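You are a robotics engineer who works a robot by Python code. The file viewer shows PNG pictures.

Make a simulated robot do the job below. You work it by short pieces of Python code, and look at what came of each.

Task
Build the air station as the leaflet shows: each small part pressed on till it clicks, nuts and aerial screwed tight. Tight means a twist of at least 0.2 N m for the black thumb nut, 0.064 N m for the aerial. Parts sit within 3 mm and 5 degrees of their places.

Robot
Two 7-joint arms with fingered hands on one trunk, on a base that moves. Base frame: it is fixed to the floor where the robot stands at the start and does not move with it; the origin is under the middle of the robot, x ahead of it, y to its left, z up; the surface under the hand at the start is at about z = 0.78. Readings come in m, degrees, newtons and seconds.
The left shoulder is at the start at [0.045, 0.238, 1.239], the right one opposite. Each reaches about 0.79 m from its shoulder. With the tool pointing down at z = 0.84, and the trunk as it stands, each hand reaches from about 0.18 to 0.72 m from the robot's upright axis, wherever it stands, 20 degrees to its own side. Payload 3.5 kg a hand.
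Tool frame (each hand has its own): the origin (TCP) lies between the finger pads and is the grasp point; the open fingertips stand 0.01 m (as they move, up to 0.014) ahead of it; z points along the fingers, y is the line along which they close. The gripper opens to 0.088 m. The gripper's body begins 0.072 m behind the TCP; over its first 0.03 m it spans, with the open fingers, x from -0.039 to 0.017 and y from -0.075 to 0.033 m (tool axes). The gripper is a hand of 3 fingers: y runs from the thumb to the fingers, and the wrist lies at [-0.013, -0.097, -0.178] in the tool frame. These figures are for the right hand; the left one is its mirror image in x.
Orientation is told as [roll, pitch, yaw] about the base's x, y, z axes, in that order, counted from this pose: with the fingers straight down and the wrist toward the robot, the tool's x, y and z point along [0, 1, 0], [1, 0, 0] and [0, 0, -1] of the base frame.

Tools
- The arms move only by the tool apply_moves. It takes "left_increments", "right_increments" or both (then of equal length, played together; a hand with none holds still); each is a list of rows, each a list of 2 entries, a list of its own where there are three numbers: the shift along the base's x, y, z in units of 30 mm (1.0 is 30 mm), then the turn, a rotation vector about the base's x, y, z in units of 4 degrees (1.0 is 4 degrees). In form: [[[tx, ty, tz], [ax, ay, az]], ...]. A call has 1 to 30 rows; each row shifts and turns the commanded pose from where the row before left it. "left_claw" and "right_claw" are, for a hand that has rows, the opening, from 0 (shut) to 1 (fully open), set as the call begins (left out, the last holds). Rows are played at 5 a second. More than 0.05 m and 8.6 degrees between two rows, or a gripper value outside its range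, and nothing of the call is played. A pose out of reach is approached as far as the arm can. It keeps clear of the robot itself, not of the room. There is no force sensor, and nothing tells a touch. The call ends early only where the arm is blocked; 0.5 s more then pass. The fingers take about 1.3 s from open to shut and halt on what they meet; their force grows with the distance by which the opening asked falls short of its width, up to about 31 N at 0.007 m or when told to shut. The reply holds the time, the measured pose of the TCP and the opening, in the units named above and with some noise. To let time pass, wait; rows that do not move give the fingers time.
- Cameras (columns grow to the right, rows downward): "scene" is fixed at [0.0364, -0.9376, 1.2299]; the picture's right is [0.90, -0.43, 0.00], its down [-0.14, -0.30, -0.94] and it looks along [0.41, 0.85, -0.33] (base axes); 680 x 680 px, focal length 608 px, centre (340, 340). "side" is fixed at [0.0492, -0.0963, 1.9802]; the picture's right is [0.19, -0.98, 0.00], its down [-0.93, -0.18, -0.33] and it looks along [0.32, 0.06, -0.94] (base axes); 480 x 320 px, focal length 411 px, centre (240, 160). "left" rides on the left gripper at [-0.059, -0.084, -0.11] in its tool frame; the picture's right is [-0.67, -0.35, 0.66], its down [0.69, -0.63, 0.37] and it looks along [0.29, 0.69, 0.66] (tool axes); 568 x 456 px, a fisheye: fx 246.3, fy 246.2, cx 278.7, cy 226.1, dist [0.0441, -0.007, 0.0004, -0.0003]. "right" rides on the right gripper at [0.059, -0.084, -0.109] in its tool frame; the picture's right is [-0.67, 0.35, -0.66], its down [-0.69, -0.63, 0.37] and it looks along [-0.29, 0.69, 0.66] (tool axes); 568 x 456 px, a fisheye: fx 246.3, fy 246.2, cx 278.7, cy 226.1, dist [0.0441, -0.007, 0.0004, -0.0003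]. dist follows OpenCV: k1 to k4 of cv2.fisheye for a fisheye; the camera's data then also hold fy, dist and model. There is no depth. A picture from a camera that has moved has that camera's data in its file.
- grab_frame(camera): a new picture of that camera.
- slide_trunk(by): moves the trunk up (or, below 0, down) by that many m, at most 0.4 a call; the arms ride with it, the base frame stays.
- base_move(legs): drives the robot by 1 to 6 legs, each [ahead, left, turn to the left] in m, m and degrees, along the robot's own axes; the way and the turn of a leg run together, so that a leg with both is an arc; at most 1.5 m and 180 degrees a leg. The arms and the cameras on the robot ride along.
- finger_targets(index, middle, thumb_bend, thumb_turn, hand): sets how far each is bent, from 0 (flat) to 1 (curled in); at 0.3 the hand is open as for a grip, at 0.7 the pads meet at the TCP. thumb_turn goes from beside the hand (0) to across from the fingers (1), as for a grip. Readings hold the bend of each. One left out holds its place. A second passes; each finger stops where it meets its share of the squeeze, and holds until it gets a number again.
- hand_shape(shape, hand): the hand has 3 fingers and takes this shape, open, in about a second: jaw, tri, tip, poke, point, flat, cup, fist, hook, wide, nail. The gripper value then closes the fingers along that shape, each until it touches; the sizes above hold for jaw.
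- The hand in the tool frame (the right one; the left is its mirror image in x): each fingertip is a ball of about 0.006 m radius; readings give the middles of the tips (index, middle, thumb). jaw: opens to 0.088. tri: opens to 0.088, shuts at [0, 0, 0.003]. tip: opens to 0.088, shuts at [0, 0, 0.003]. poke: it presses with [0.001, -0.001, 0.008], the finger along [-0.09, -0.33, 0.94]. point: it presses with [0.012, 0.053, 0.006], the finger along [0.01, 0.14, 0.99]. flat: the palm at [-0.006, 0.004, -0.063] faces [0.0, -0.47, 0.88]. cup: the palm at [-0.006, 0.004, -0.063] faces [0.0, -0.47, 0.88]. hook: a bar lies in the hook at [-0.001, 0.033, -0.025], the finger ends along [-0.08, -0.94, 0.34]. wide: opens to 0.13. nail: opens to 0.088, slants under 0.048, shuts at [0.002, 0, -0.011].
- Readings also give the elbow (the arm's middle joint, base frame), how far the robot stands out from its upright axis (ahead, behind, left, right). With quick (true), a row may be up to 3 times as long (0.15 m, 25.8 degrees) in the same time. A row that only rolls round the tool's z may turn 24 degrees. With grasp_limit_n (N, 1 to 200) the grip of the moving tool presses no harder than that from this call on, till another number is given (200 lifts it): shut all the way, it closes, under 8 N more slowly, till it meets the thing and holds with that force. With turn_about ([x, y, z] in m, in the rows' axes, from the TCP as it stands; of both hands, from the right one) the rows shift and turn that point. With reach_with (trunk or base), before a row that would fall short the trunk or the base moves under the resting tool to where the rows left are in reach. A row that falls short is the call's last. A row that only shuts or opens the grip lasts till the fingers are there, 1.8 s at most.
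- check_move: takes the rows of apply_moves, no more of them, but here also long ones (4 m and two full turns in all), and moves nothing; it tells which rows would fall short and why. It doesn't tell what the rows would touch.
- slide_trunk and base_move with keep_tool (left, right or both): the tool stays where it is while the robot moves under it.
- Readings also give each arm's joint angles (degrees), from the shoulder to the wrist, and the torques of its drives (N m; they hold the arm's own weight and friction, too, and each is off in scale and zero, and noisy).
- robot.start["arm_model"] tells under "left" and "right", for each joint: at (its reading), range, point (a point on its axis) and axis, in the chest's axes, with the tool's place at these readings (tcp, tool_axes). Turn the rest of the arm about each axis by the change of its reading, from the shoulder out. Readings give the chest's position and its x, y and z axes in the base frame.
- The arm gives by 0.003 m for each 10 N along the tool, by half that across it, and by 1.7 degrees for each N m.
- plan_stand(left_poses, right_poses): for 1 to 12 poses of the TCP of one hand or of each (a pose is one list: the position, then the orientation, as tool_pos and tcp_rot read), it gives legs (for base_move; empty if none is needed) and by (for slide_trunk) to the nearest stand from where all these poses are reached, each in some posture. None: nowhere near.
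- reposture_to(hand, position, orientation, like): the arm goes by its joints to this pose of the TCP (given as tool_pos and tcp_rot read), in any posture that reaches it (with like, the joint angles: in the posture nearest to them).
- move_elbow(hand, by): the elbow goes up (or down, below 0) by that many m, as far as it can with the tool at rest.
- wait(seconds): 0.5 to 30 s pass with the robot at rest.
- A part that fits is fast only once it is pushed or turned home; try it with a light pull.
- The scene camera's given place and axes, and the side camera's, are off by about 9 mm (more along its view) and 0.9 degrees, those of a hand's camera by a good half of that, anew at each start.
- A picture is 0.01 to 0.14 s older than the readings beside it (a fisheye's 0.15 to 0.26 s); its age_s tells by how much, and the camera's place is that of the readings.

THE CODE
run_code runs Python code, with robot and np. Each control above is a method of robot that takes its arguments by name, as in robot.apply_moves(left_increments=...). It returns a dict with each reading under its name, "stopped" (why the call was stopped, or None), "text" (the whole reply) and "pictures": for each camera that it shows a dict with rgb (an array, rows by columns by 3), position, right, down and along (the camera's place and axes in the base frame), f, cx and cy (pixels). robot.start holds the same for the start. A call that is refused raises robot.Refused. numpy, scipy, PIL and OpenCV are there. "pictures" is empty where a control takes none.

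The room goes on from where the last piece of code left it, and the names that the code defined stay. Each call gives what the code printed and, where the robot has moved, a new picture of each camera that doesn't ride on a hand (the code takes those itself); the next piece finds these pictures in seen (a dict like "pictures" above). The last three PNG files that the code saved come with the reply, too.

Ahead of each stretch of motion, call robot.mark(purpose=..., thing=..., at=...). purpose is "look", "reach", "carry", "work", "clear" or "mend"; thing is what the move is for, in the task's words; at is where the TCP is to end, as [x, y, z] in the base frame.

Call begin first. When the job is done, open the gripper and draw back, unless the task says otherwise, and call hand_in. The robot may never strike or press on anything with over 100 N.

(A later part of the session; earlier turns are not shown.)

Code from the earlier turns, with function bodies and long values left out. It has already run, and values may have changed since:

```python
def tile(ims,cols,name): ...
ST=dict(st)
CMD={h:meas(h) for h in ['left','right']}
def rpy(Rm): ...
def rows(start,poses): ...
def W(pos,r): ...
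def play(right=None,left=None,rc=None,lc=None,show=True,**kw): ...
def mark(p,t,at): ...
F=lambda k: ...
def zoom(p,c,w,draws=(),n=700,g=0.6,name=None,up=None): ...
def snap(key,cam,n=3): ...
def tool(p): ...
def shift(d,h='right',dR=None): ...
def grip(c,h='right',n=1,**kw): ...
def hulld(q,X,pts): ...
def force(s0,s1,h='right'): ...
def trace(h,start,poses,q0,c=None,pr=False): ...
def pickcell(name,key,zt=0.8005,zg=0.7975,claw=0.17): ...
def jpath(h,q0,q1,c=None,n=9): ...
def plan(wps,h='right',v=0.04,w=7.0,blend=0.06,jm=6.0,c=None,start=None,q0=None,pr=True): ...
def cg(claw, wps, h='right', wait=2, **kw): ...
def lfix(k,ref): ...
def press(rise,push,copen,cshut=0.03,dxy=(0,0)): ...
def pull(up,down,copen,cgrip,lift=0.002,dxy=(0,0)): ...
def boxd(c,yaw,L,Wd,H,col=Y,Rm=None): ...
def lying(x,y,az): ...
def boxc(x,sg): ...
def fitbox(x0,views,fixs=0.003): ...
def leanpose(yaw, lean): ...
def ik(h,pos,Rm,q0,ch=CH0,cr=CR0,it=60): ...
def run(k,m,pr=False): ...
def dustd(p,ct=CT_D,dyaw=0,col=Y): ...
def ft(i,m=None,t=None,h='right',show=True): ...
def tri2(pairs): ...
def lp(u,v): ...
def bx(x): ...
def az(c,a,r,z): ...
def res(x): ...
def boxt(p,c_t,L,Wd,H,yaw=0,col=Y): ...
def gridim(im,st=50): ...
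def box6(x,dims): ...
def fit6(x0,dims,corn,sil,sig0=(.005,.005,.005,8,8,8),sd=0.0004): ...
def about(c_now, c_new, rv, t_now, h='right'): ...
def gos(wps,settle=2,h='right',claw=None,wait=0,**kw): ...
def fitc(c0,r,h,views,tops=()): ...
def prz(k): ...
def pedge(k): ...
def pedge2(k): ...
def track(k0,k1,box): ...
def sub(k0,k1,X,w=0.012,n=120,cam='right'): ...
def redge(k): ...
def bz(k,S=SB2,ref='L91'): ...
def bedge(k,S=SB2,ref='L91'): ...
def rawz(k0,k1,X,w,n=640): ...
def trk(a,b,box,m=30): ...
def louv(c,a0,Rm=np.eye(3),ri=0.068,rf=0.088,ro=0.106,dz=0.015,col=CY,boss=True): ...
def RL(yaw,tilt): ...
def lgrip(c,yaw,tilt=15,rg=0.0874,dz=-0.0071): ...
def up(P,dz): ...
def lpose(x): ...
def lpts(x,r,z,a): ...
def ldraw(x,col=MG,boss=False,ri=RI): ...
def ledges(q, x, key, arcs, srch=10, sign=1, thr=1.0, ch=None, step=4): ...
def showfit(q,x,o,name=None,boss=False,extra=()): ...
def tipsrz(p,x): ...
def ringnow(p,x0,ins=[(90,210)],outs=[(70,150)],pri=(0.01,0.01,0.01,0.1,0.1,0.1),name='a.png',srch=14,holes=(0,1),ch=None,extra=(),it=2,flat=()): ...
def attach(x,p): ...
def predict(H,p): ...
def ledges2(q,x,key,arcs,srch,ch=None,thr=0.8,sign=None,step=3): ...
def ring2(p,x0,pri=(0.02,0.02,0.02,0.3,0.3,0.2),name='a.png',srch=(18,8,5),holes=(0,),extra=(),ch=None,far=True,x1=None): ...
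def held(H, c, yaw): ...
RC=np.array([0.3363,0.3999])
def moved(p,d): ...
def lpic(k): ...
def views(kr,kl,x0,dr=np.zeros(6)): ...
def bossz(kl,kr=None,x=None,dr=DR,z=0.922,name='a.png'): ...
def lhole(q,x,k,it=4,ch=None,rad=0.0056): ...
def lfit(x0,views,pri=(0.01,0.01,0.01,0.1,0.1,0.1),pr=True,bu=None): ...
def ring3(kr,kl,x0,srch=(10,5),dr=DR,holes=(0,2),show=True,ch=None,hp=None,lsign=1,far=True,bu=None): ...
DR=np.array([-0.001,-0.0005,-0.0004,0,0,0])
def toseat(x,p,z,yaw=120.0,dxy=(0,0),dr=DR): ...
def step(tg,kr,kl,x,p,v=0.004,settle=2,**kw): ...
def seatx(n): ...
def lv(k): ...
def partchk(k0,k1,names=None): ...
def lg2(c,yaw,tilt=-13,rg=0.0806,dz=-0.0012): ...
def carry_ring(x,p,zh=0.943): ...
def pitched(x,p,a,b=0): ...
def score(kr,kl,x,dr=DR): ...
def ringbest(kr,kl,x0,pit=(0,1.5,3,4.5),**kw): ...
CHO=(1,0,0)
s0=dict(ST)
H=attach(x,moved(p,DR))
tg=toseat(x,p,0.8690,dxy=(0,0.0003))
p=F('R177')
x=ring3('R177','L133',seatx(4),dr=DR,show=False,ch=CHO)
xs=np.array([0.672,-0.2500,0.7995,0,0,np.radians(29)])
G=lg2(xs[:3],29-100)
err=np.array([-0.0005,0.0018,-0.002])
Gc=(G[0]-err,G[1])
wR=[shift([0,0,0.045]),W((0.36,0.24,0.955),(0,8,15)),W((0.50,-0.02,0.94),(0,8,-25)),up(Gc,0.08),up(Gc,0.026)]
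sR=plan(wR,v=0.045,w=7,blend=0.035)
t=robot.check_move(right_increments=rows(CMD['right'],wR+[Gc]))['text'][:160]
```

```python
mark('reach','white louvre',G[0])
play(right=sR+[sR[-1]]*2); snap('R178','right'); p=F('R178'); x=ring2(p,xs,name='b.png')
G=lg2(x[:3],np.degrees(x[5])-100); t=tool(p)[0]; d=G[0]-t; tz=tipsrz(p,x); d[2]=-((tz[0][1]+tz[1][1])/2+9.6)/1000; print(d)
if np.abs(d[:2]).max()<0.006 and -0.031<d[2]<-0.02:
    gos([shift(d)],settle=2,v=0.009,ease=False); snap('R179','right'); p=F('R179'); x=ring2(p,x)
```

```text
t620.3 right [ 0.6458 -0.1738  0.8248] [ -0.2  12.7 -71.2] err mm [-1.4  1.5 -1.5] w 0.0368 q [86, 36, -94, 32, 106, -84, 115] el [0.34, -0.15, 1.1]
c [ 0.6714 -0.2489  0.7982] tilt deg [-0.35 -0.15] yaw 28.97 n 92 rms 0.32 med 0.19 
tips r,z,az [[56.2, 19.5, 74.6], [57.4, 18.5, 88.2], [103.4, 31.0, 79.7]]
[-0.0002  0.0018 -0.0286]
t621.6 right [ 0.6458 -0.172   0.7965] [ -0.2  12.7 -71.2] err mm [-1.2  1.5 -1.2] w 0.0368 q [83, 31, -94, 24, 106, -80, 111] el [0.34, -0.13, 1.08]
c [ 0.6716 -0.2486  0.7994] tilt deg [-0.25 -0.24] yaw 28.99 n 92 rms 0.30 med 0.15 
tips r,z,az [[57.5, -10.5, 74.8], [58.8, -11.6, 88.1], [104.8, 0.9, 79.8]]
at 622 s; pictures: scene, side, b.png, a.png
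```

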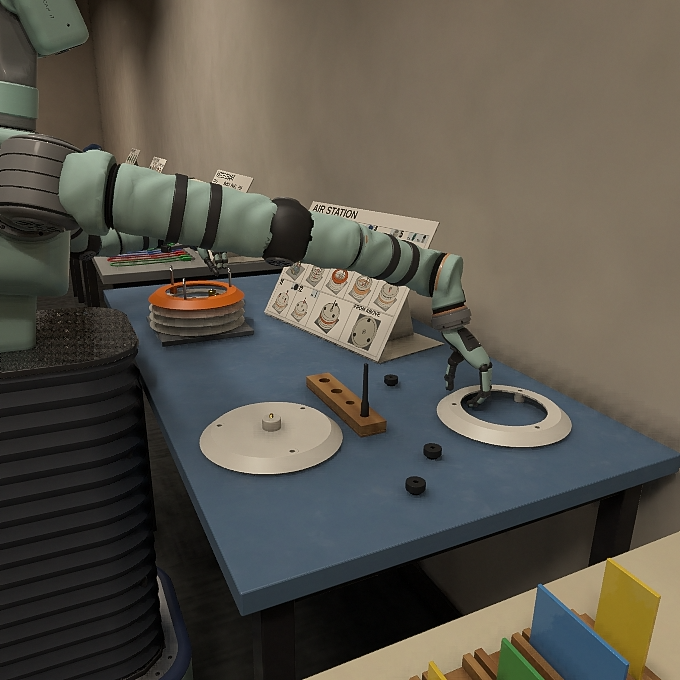

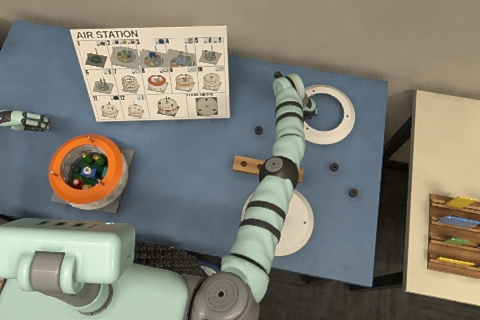

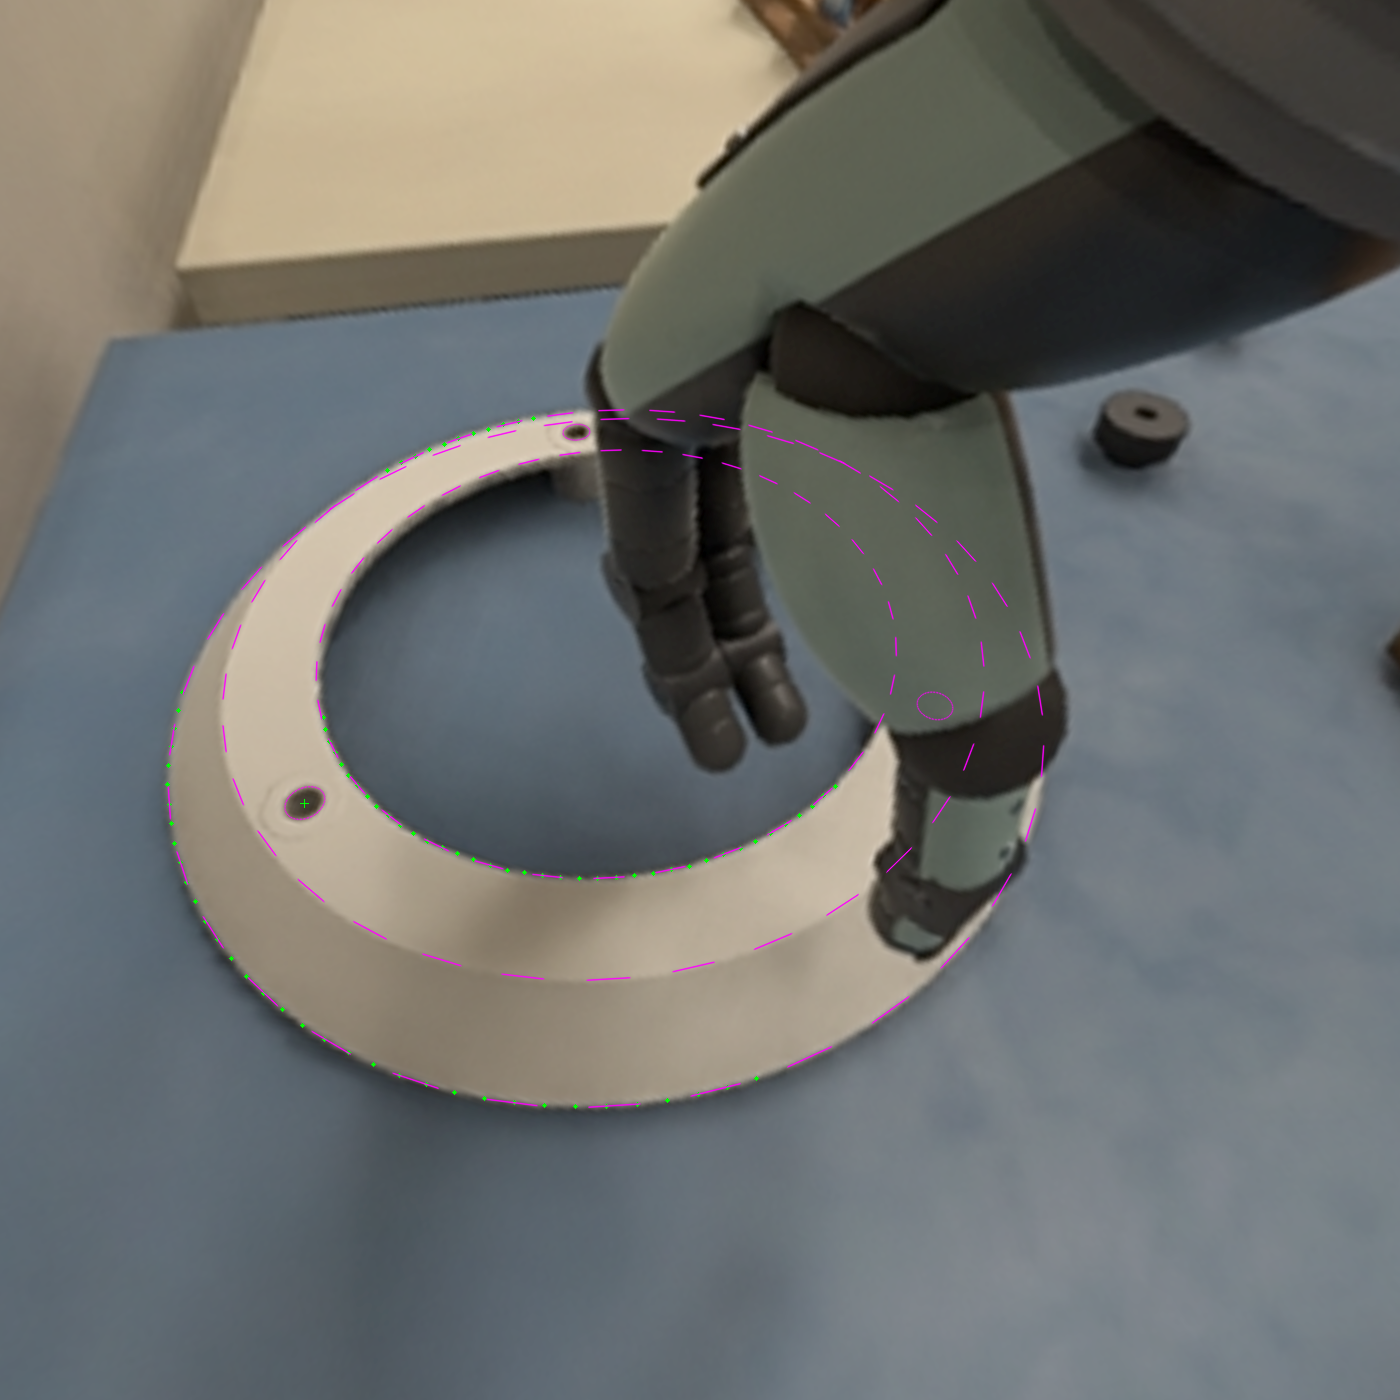

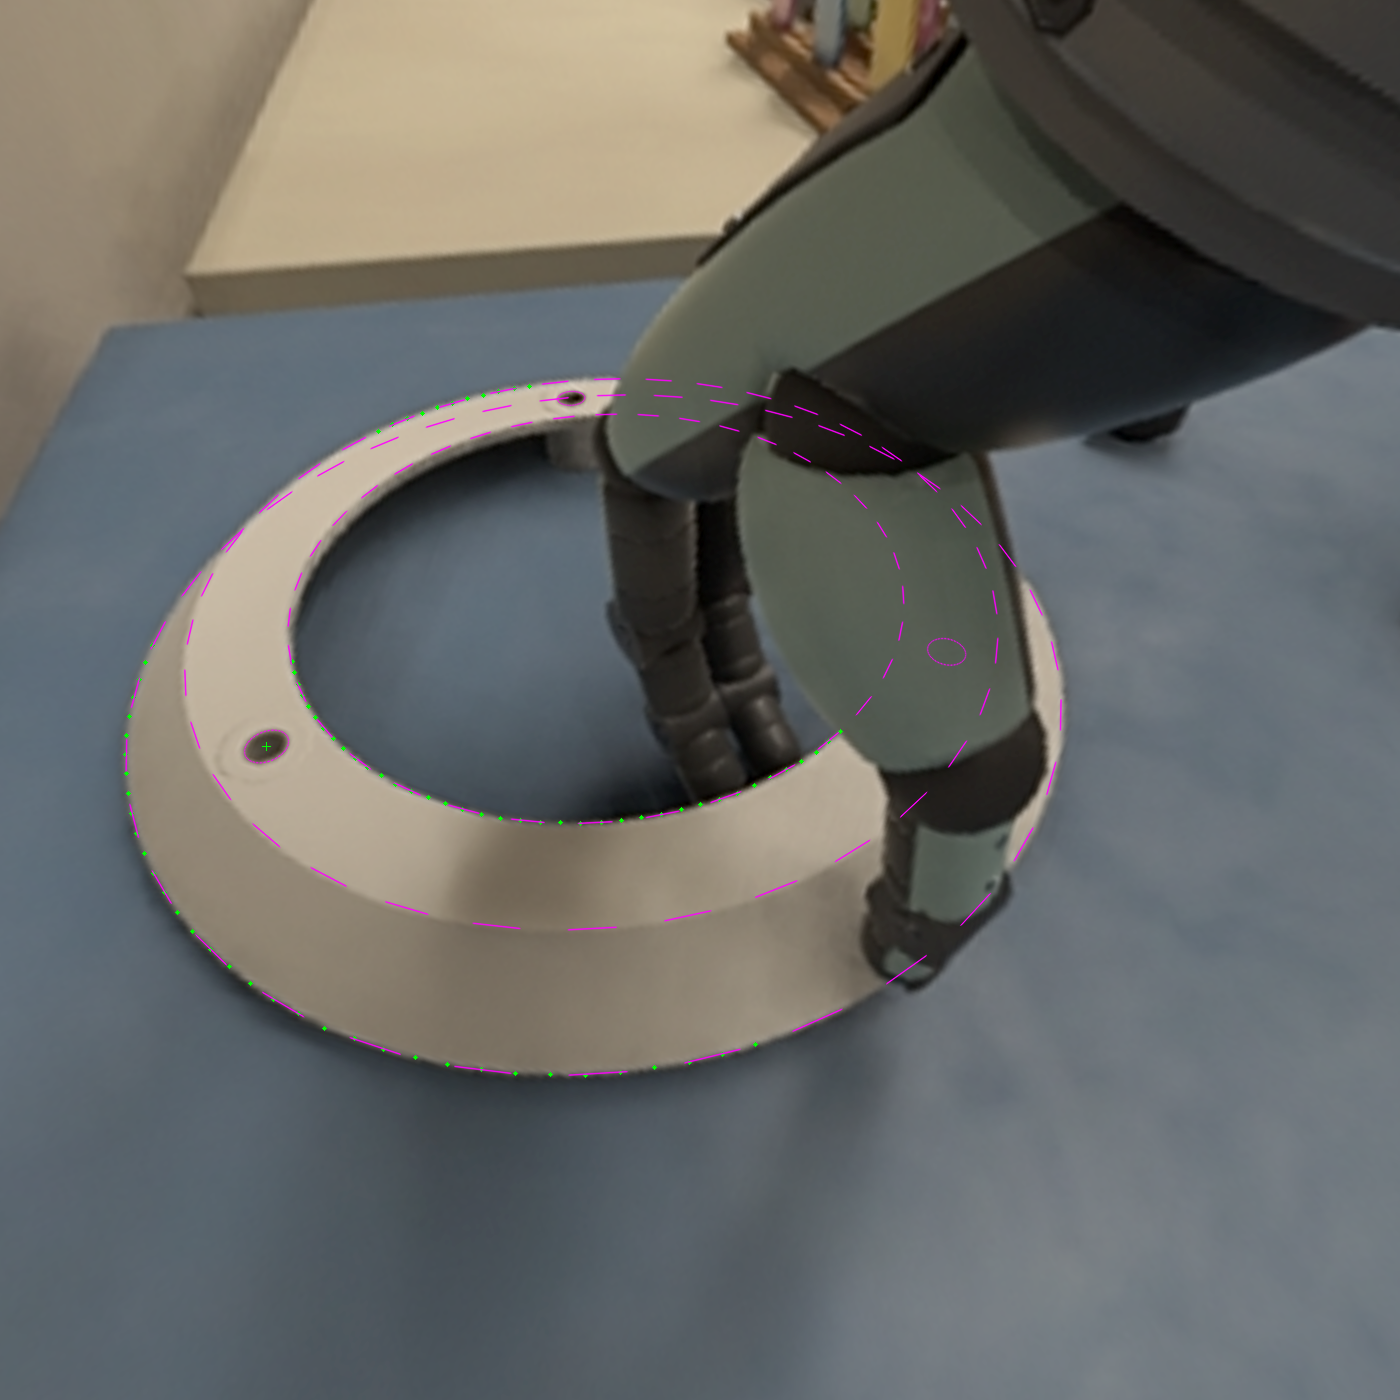

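```python
grip(0.0,grasp_limit_n=3.5)
mark('carry','white louvre',(0.262,0.372,0.944))
gos([shift([0,0,0.014])],settle=2,v=0.006,ease=False)
snap('R180','right'); p=F('R180'); x0=x.copy(); x0[2]+=0.012; x=ring2(p,x0,srch=(25,14,8,5))
```

```text
t622.9 right [ 0.6456 -0.1721  0.7962] [ -0.2  12.8 -71.2] err mm [-1.4  1.4 -1.5] w 0.0159 q [83, 31, -94, 24, 106, -80, 111] el [0.34, -0.13, 1.08]
t624.1 right [ 0.6467 -0.1721  0.8099] [ -0.2  12.8 -71.3] err mm [-0.3  1.4 -1.8] w 0.0144 q [85, 34, -94, 29, 106, -82, 114] el [0.34, -0.15, 1.09]
c [ 0.6704 -0.2495  0.8156] tilt deg [-3.52  3.66] yaw 27.11 n 91 rms 0.43 med 0.21 
tips r,z,az [[68.7, -8.0, 74.8], [72.8, -9.1, 85.9], [96.3, -1.0, 79.4]]
at 624 s; pictures: scene, side, a.png
```

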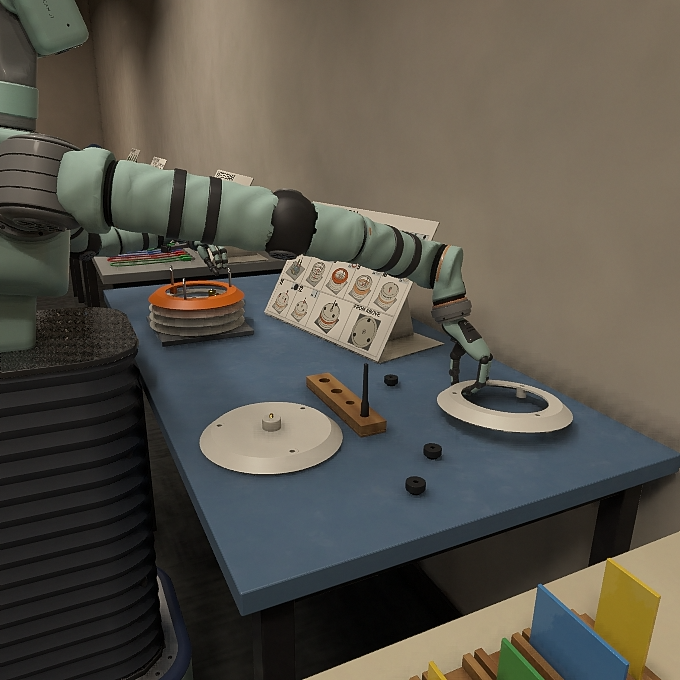

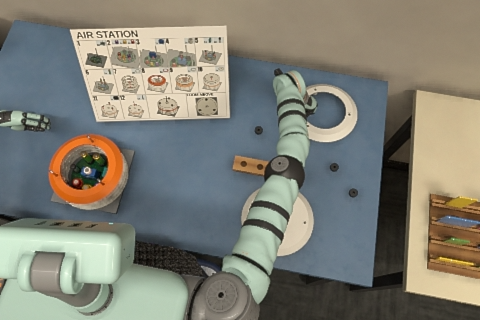

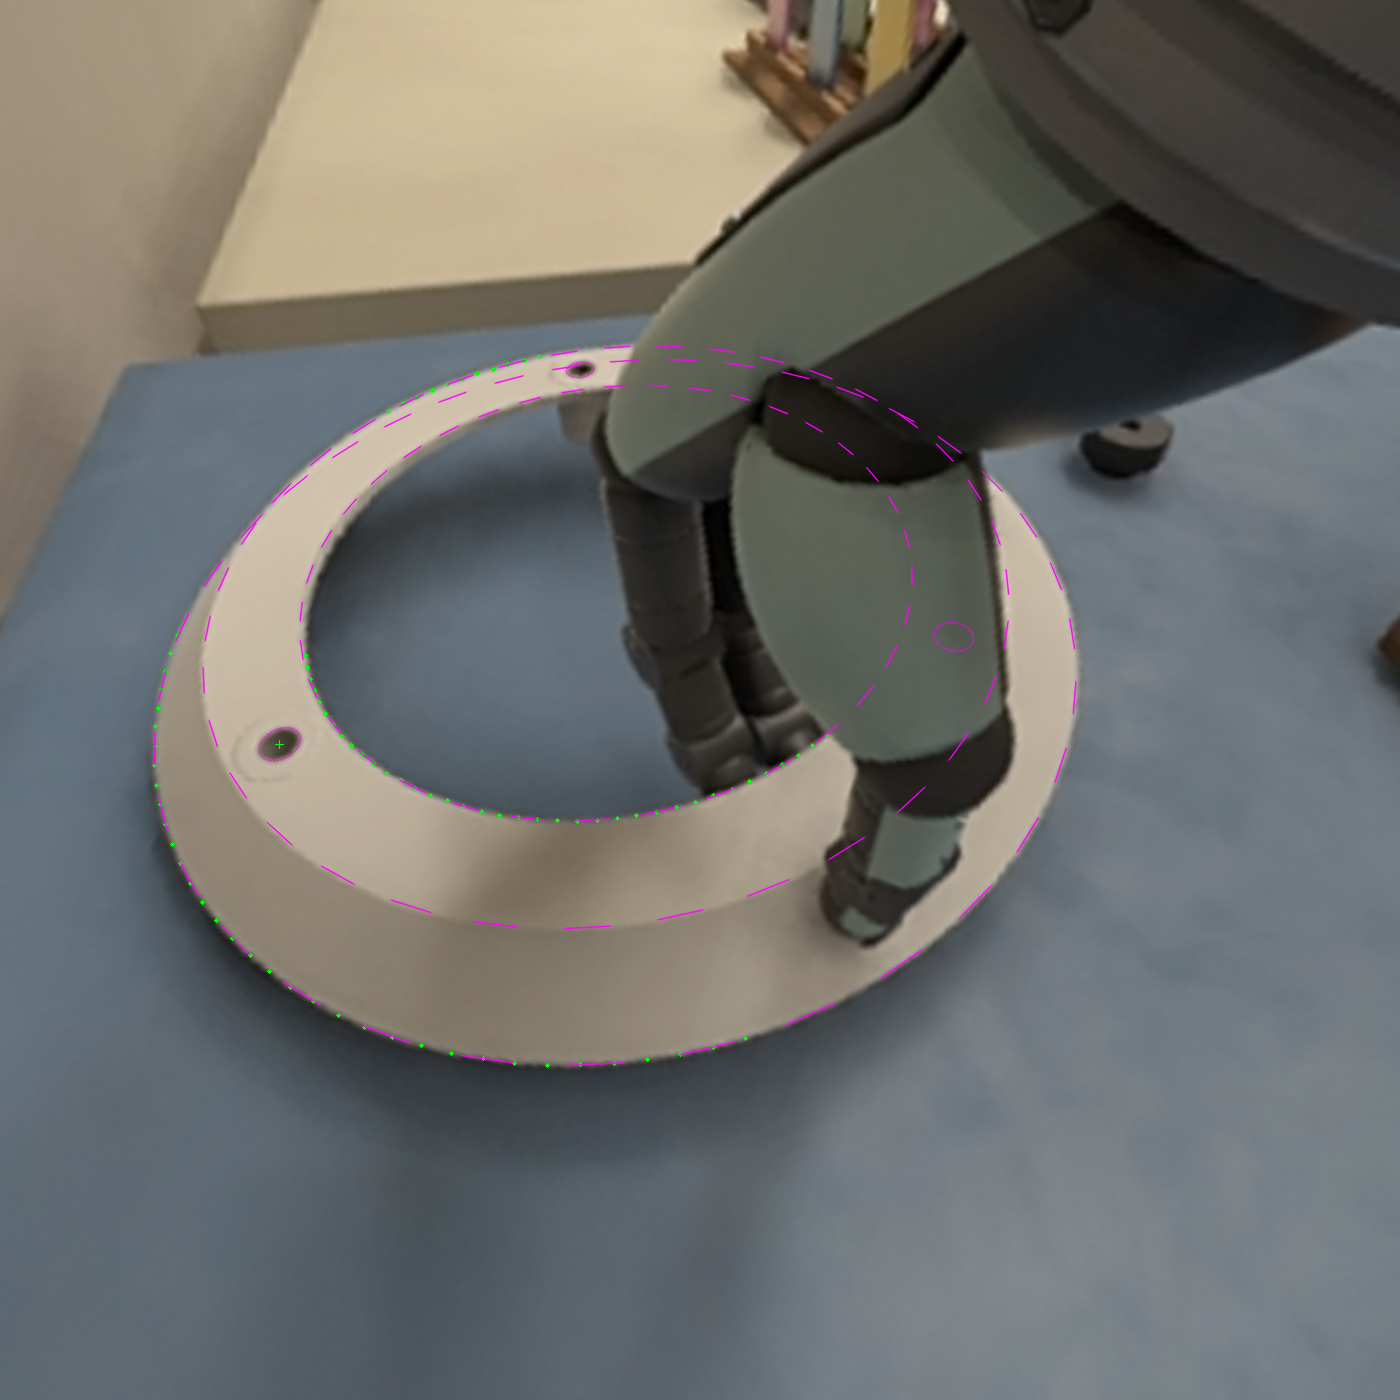

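```python
H,sR,ok=carry_ring(pitched(x,p,1.0),p,zh=0.946); print(rpy(sR[-1][1]))
if ok:
    mark('carry','white louvre',sR[-1][0])
    play(right=sR+[sR[-1]]*2)
    snap('R181','right'); snap('L134','left'); p=F('R181'); x=ringbest('R181','L134',predict(H,moved(p,DR)),pit=(-2,-1,0,1.5,3),dr=DR); x=ring3('R181','L134',x,srch=(6,4),dr=DR); bossz('L134','R181',x,dr=DR,z=0.922)
```

```text
rows 32 q2 max 62 q range [85, 2, -94, 29, 101, -89, 114] [116, 62, -82, 115, 110, -82, 126] end [116, 2, -83, 95, 103, -88, 125] ikerr 0.0001 elbow z min 1.10 end el [0.32 0.06 1.21]
every row is in reach
right fingertips at the last pose, as now bent (base frame): [[0.269, 0.381, 0.939], [0.27, 0.366, 0.938], [0.244, 0.366, 0.946]]
[ 4.5548 15.9533 22.9035]
t632.1 right [0.2593 0.3721 0.9458] [ 4.9 16.2 22.4] err mm [-0.3  2.5 -0.2] w 0.0147 q [117, 2, -83, 95, 104, -86, 126] el [0.31, 0.06, 1.22]
best (111, 0)
c [0.3343 0.4003 0.9481] tilt deg [1.06 0.09] yaw 120.63 n 139 rms 0.57 med 0.42 
A boss-rod mm [-2.7  0.3 16.1]  B boss-rod mm [-1.3  0.3 13.6]  C boss-rod mm [-2.   1.6 14.7]
at 632 s; pictures: scene, side, b.png, c.png, a.png
```

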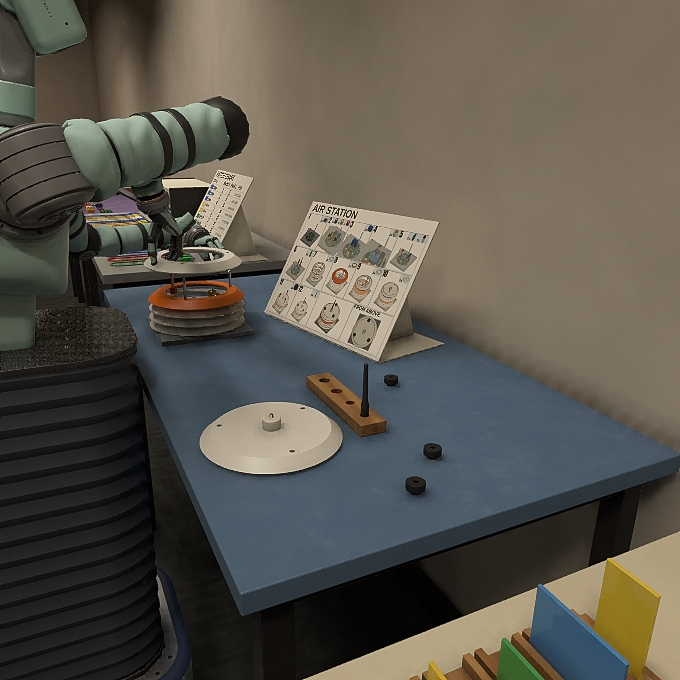

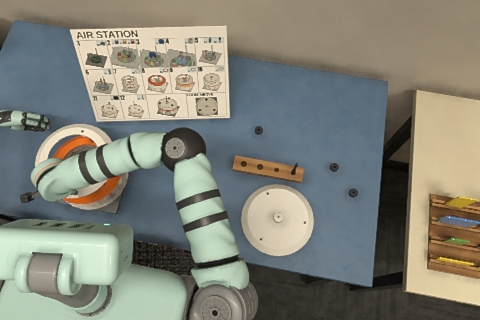

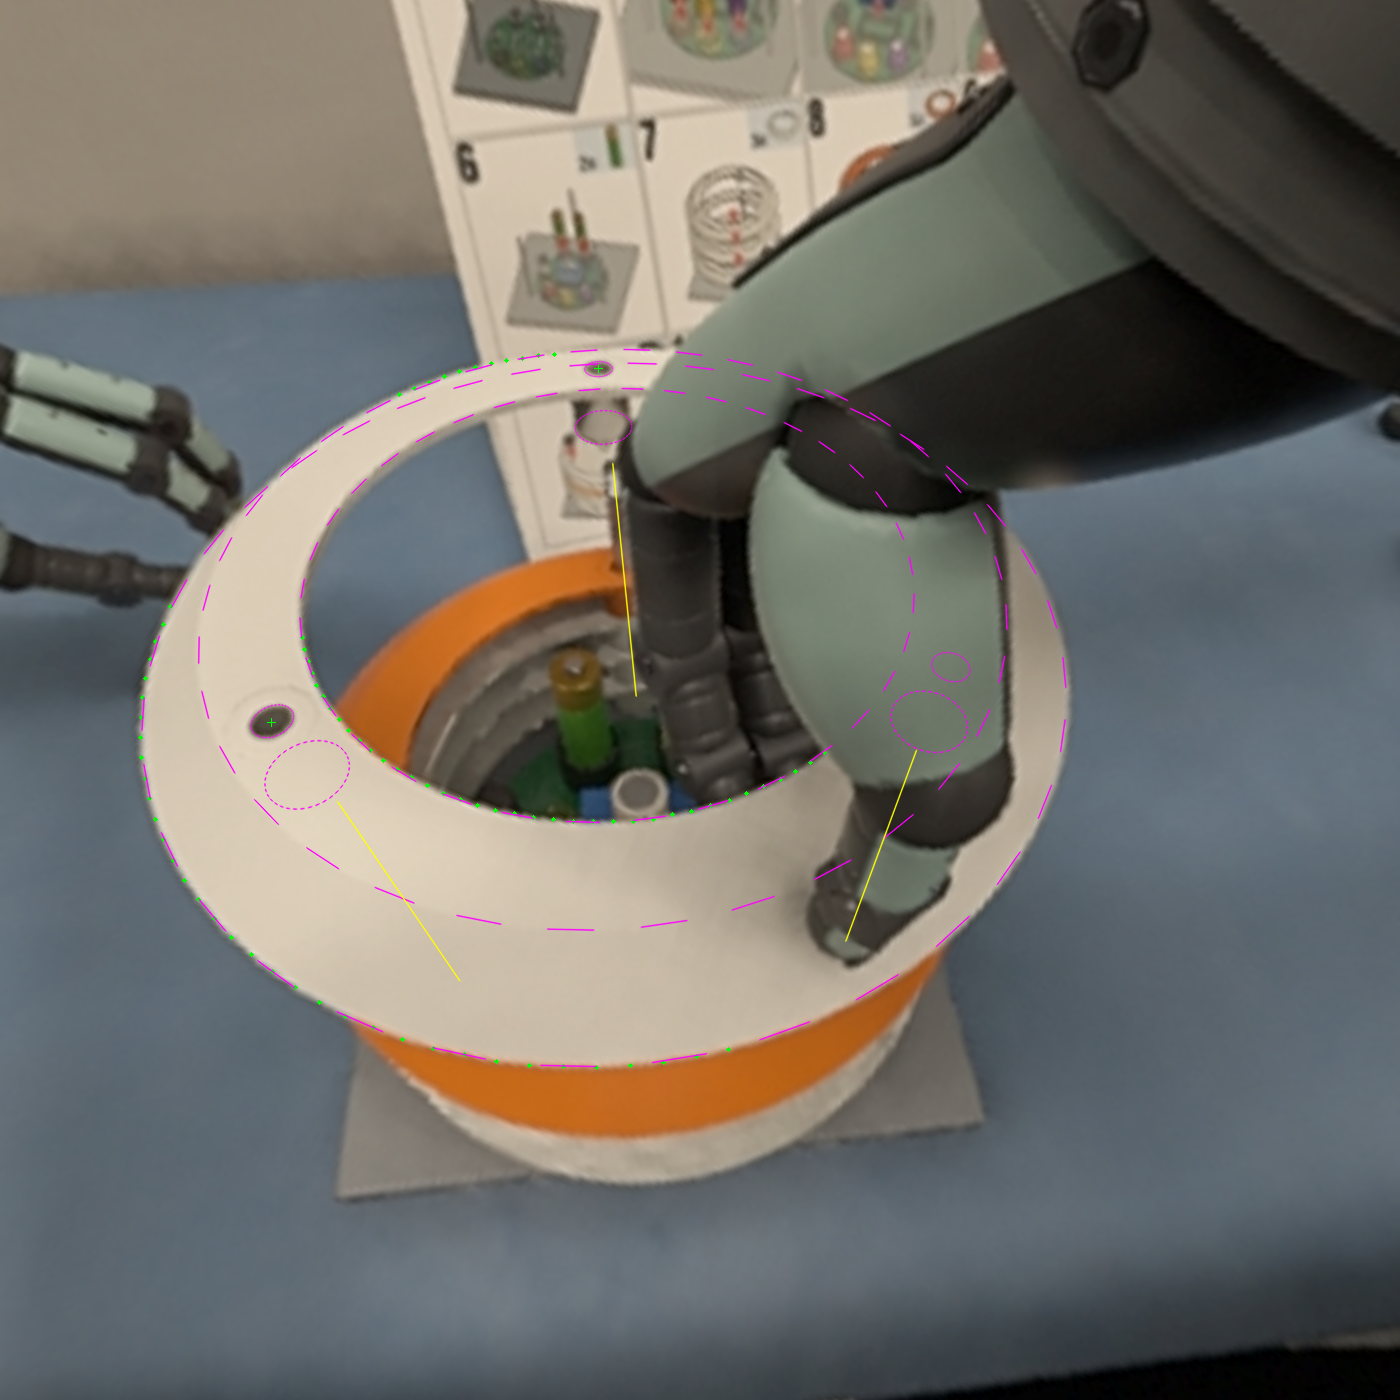

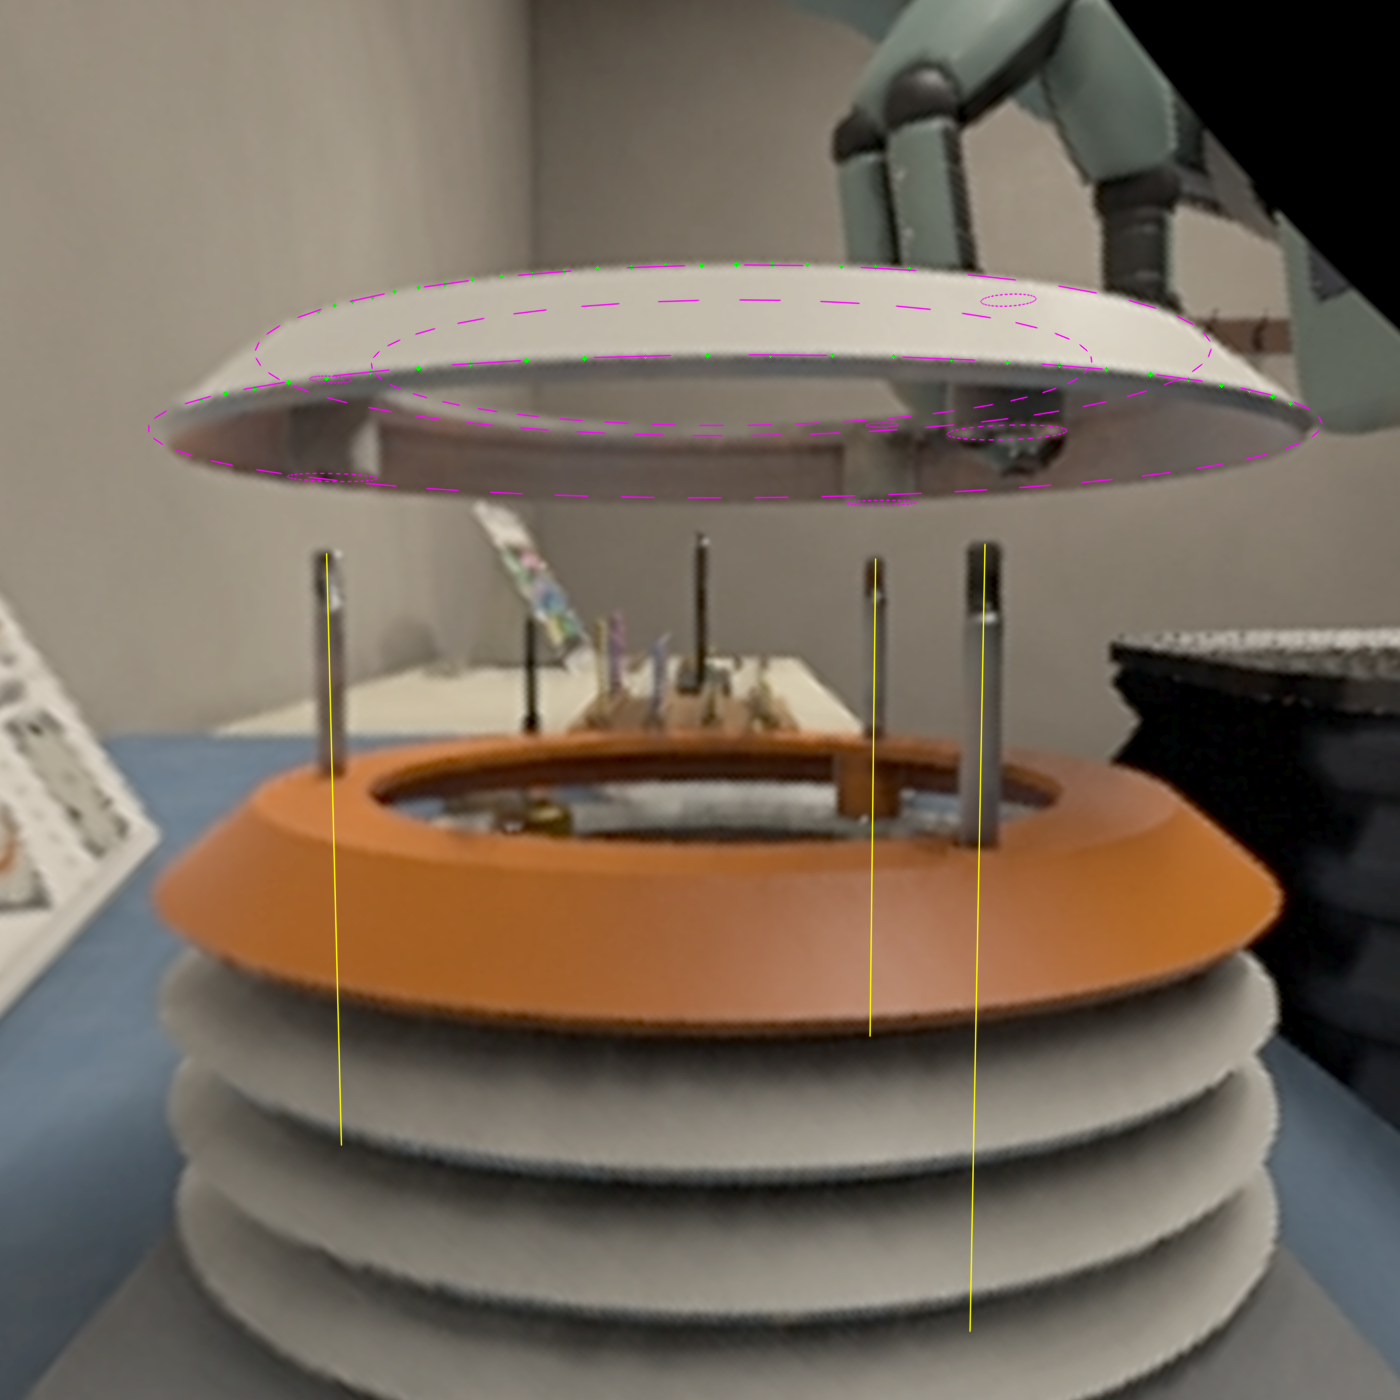

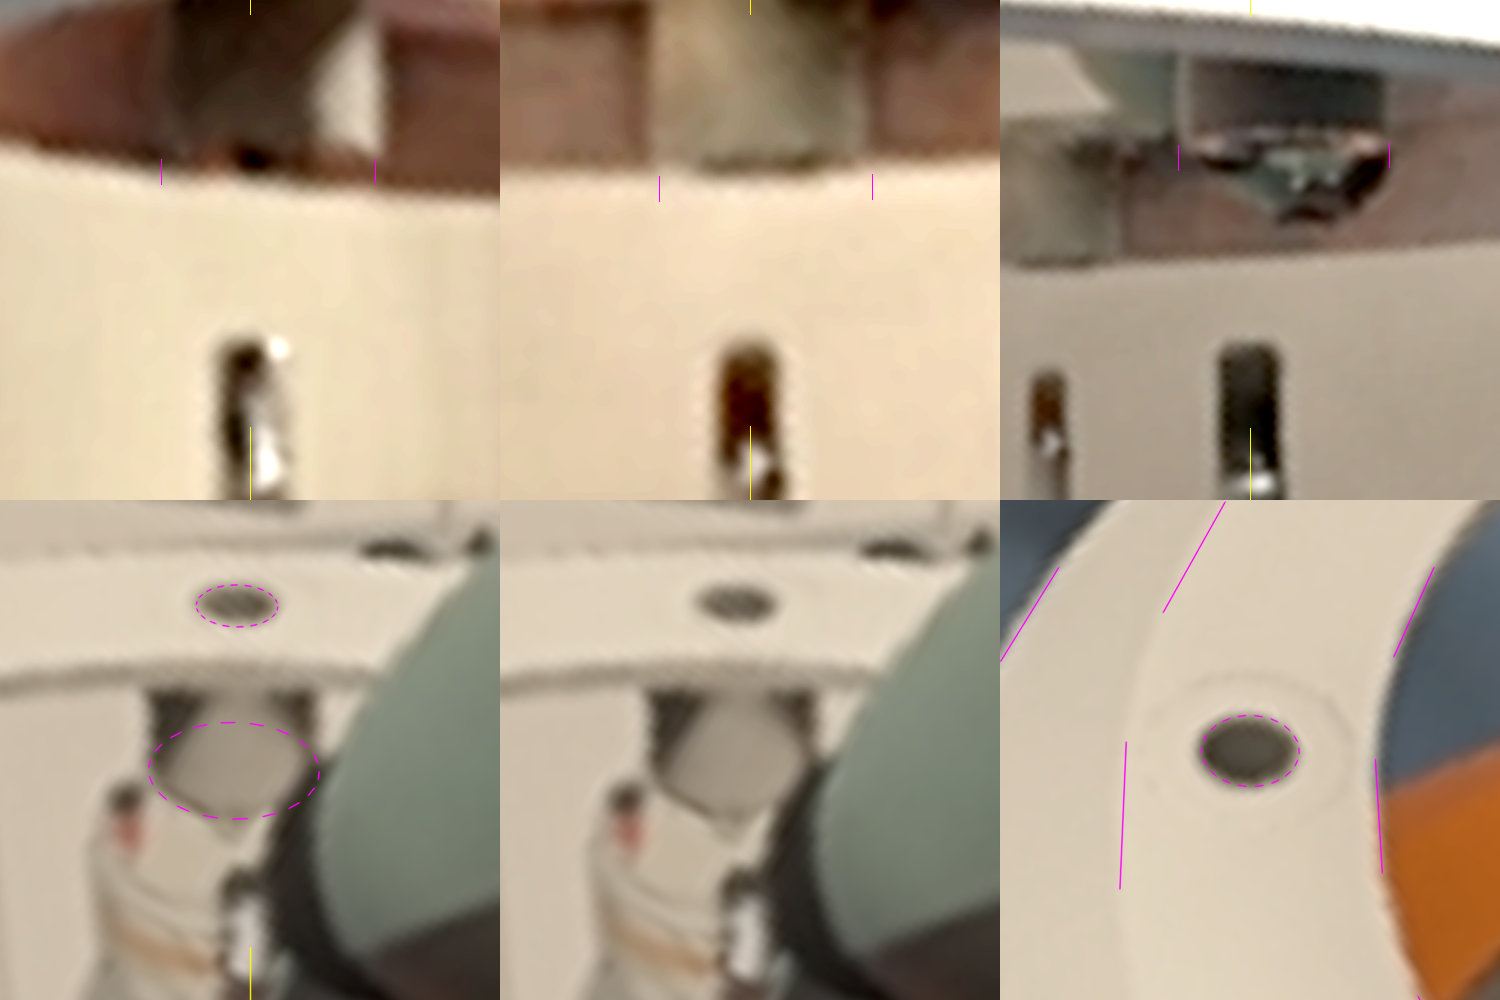

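```python
x,p=step(toseat(x,p,0.9355),'R182','L135',x,p); bossz('L135','R182',x,dr=DR,z=0.917)
```

```text
t633.4 right [0.2597 0.3714 0.9345] [ 3.5 16.4 21.7] err mm [-1.6  1.4  0.7] w 0.0147 q [116, 1, -84, 94, 103, -87, 126] el [0.31, 0.07, 1.21]
force [ 0.3 -2.   2.8]
c [0.3363 0.4008 0.9362] tilt deg [-0.62 -0.42] yaw 120.29 n 140 rms 1.05 med 0.68 
A boss-rod mm [-0.2  0.5  1.9]  B boss-rod mm [0.5 0.5 3.3]  C boss-rod mm [0.1 1.  3.5]
at 633 s; pictures: scene, side, a.png
```

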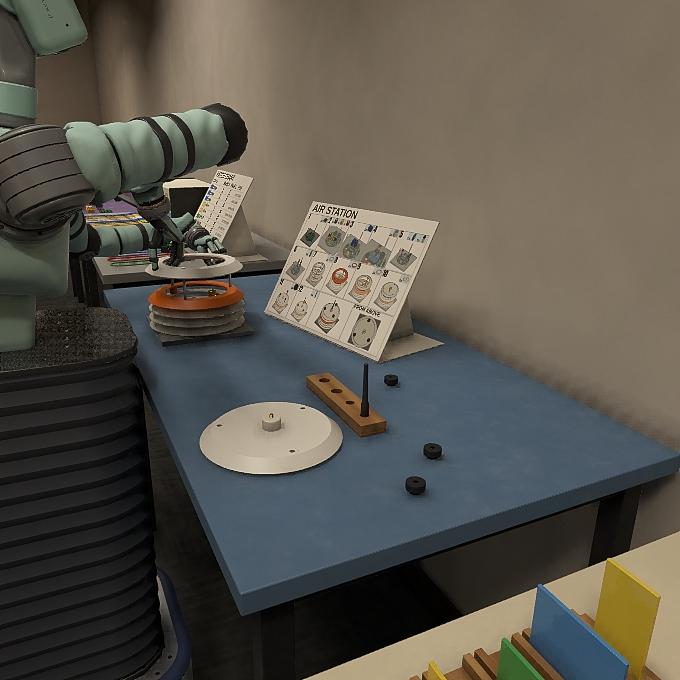

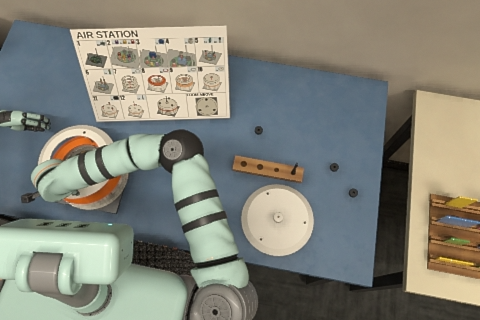

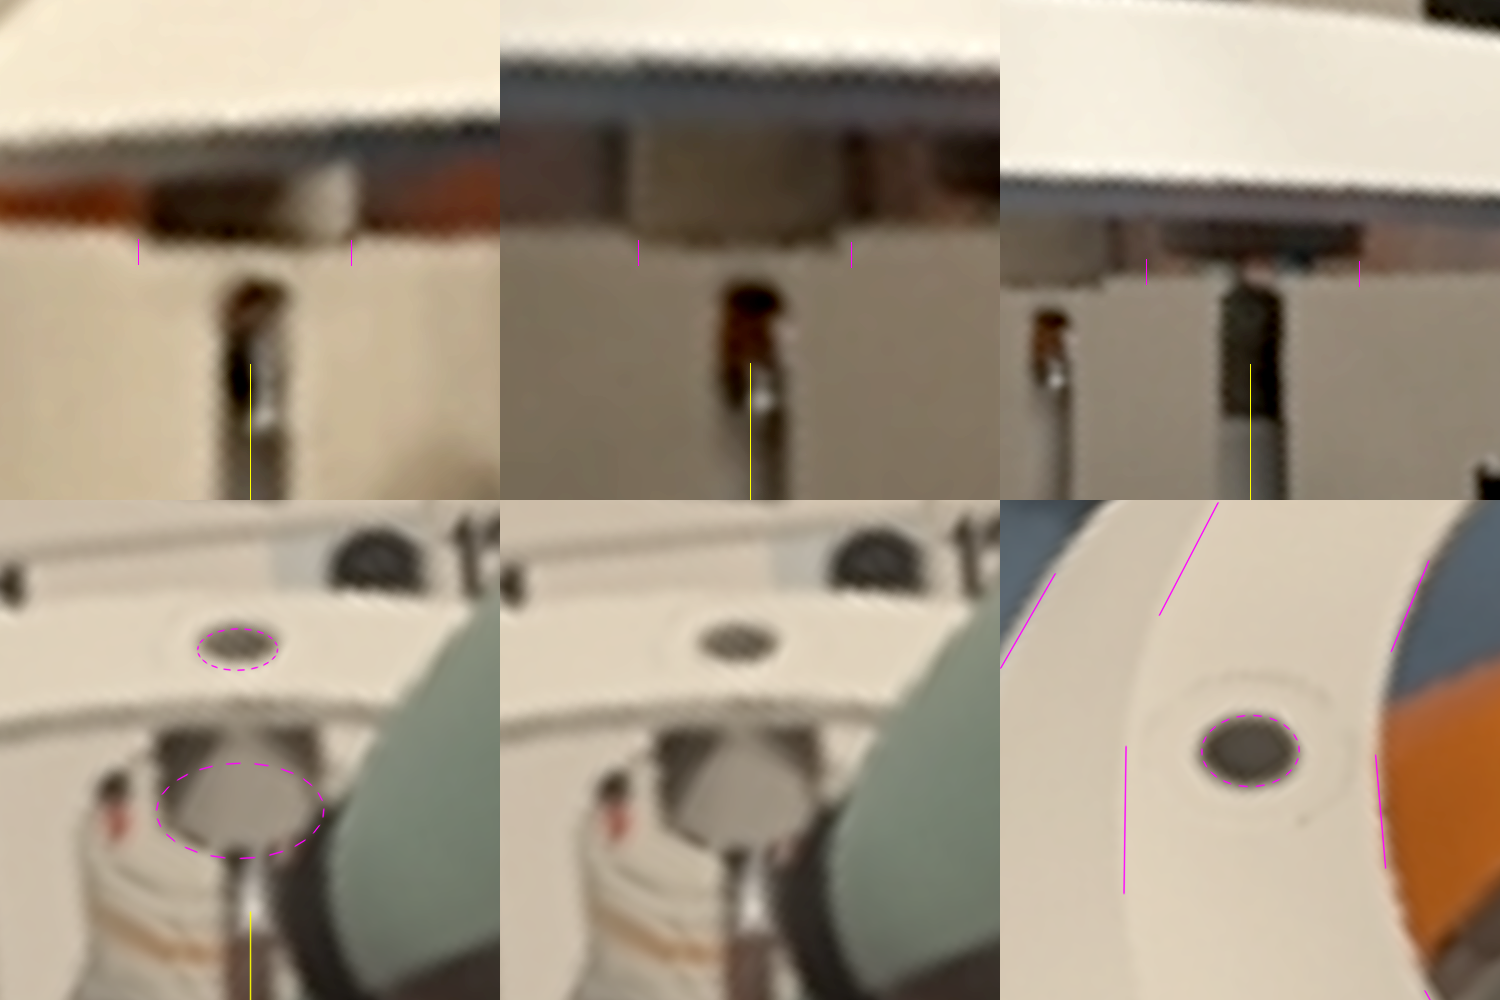

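```python
s0=dict(ST); H=attach(x,moved(p,DR))
t1=toseat(x,p,0.9350,yaw=119.85,dxy=(-0.0002,0.0)); 
gos([t1,up(t1,-0.010)],settle=1,v=0.003,w=0.5,ease=False,blend=0.0005); print(force(s0,ST).round(1))
snap('R183','right'); snap('L136','left'); p=F('R183'); x=ring3('R183','L136',predict(H,moved(p,DR)),dr=DR,show=False); bossz('L136','R183',x,dr=DR,z=0.912)
```

```text
t635.1 right [0.2606 0.3707 0.9217] [ 4.1 16.4 21.4] err mm [-0.2  0.9 -1.1] w 0.0147 q [114, 1, -85, 94, 101, -86, 126] el [0.32, 0.07, 1.2]
[0.2 0.  0. ]
c [0.3361 0.3984 0.9246] tilt deg [0.42 0.07] yaw 119.99 n 138 rms 0.57 med 0.32 
A boss-rod mm [-0.2 -1.4 -8.2]  B boss-rod mm [-0.3 -1.4 -9.2]  C boss-rod mm [-0.2 -1.4 -8.8]
at 635 s; pictures: scene, side, a.png
```

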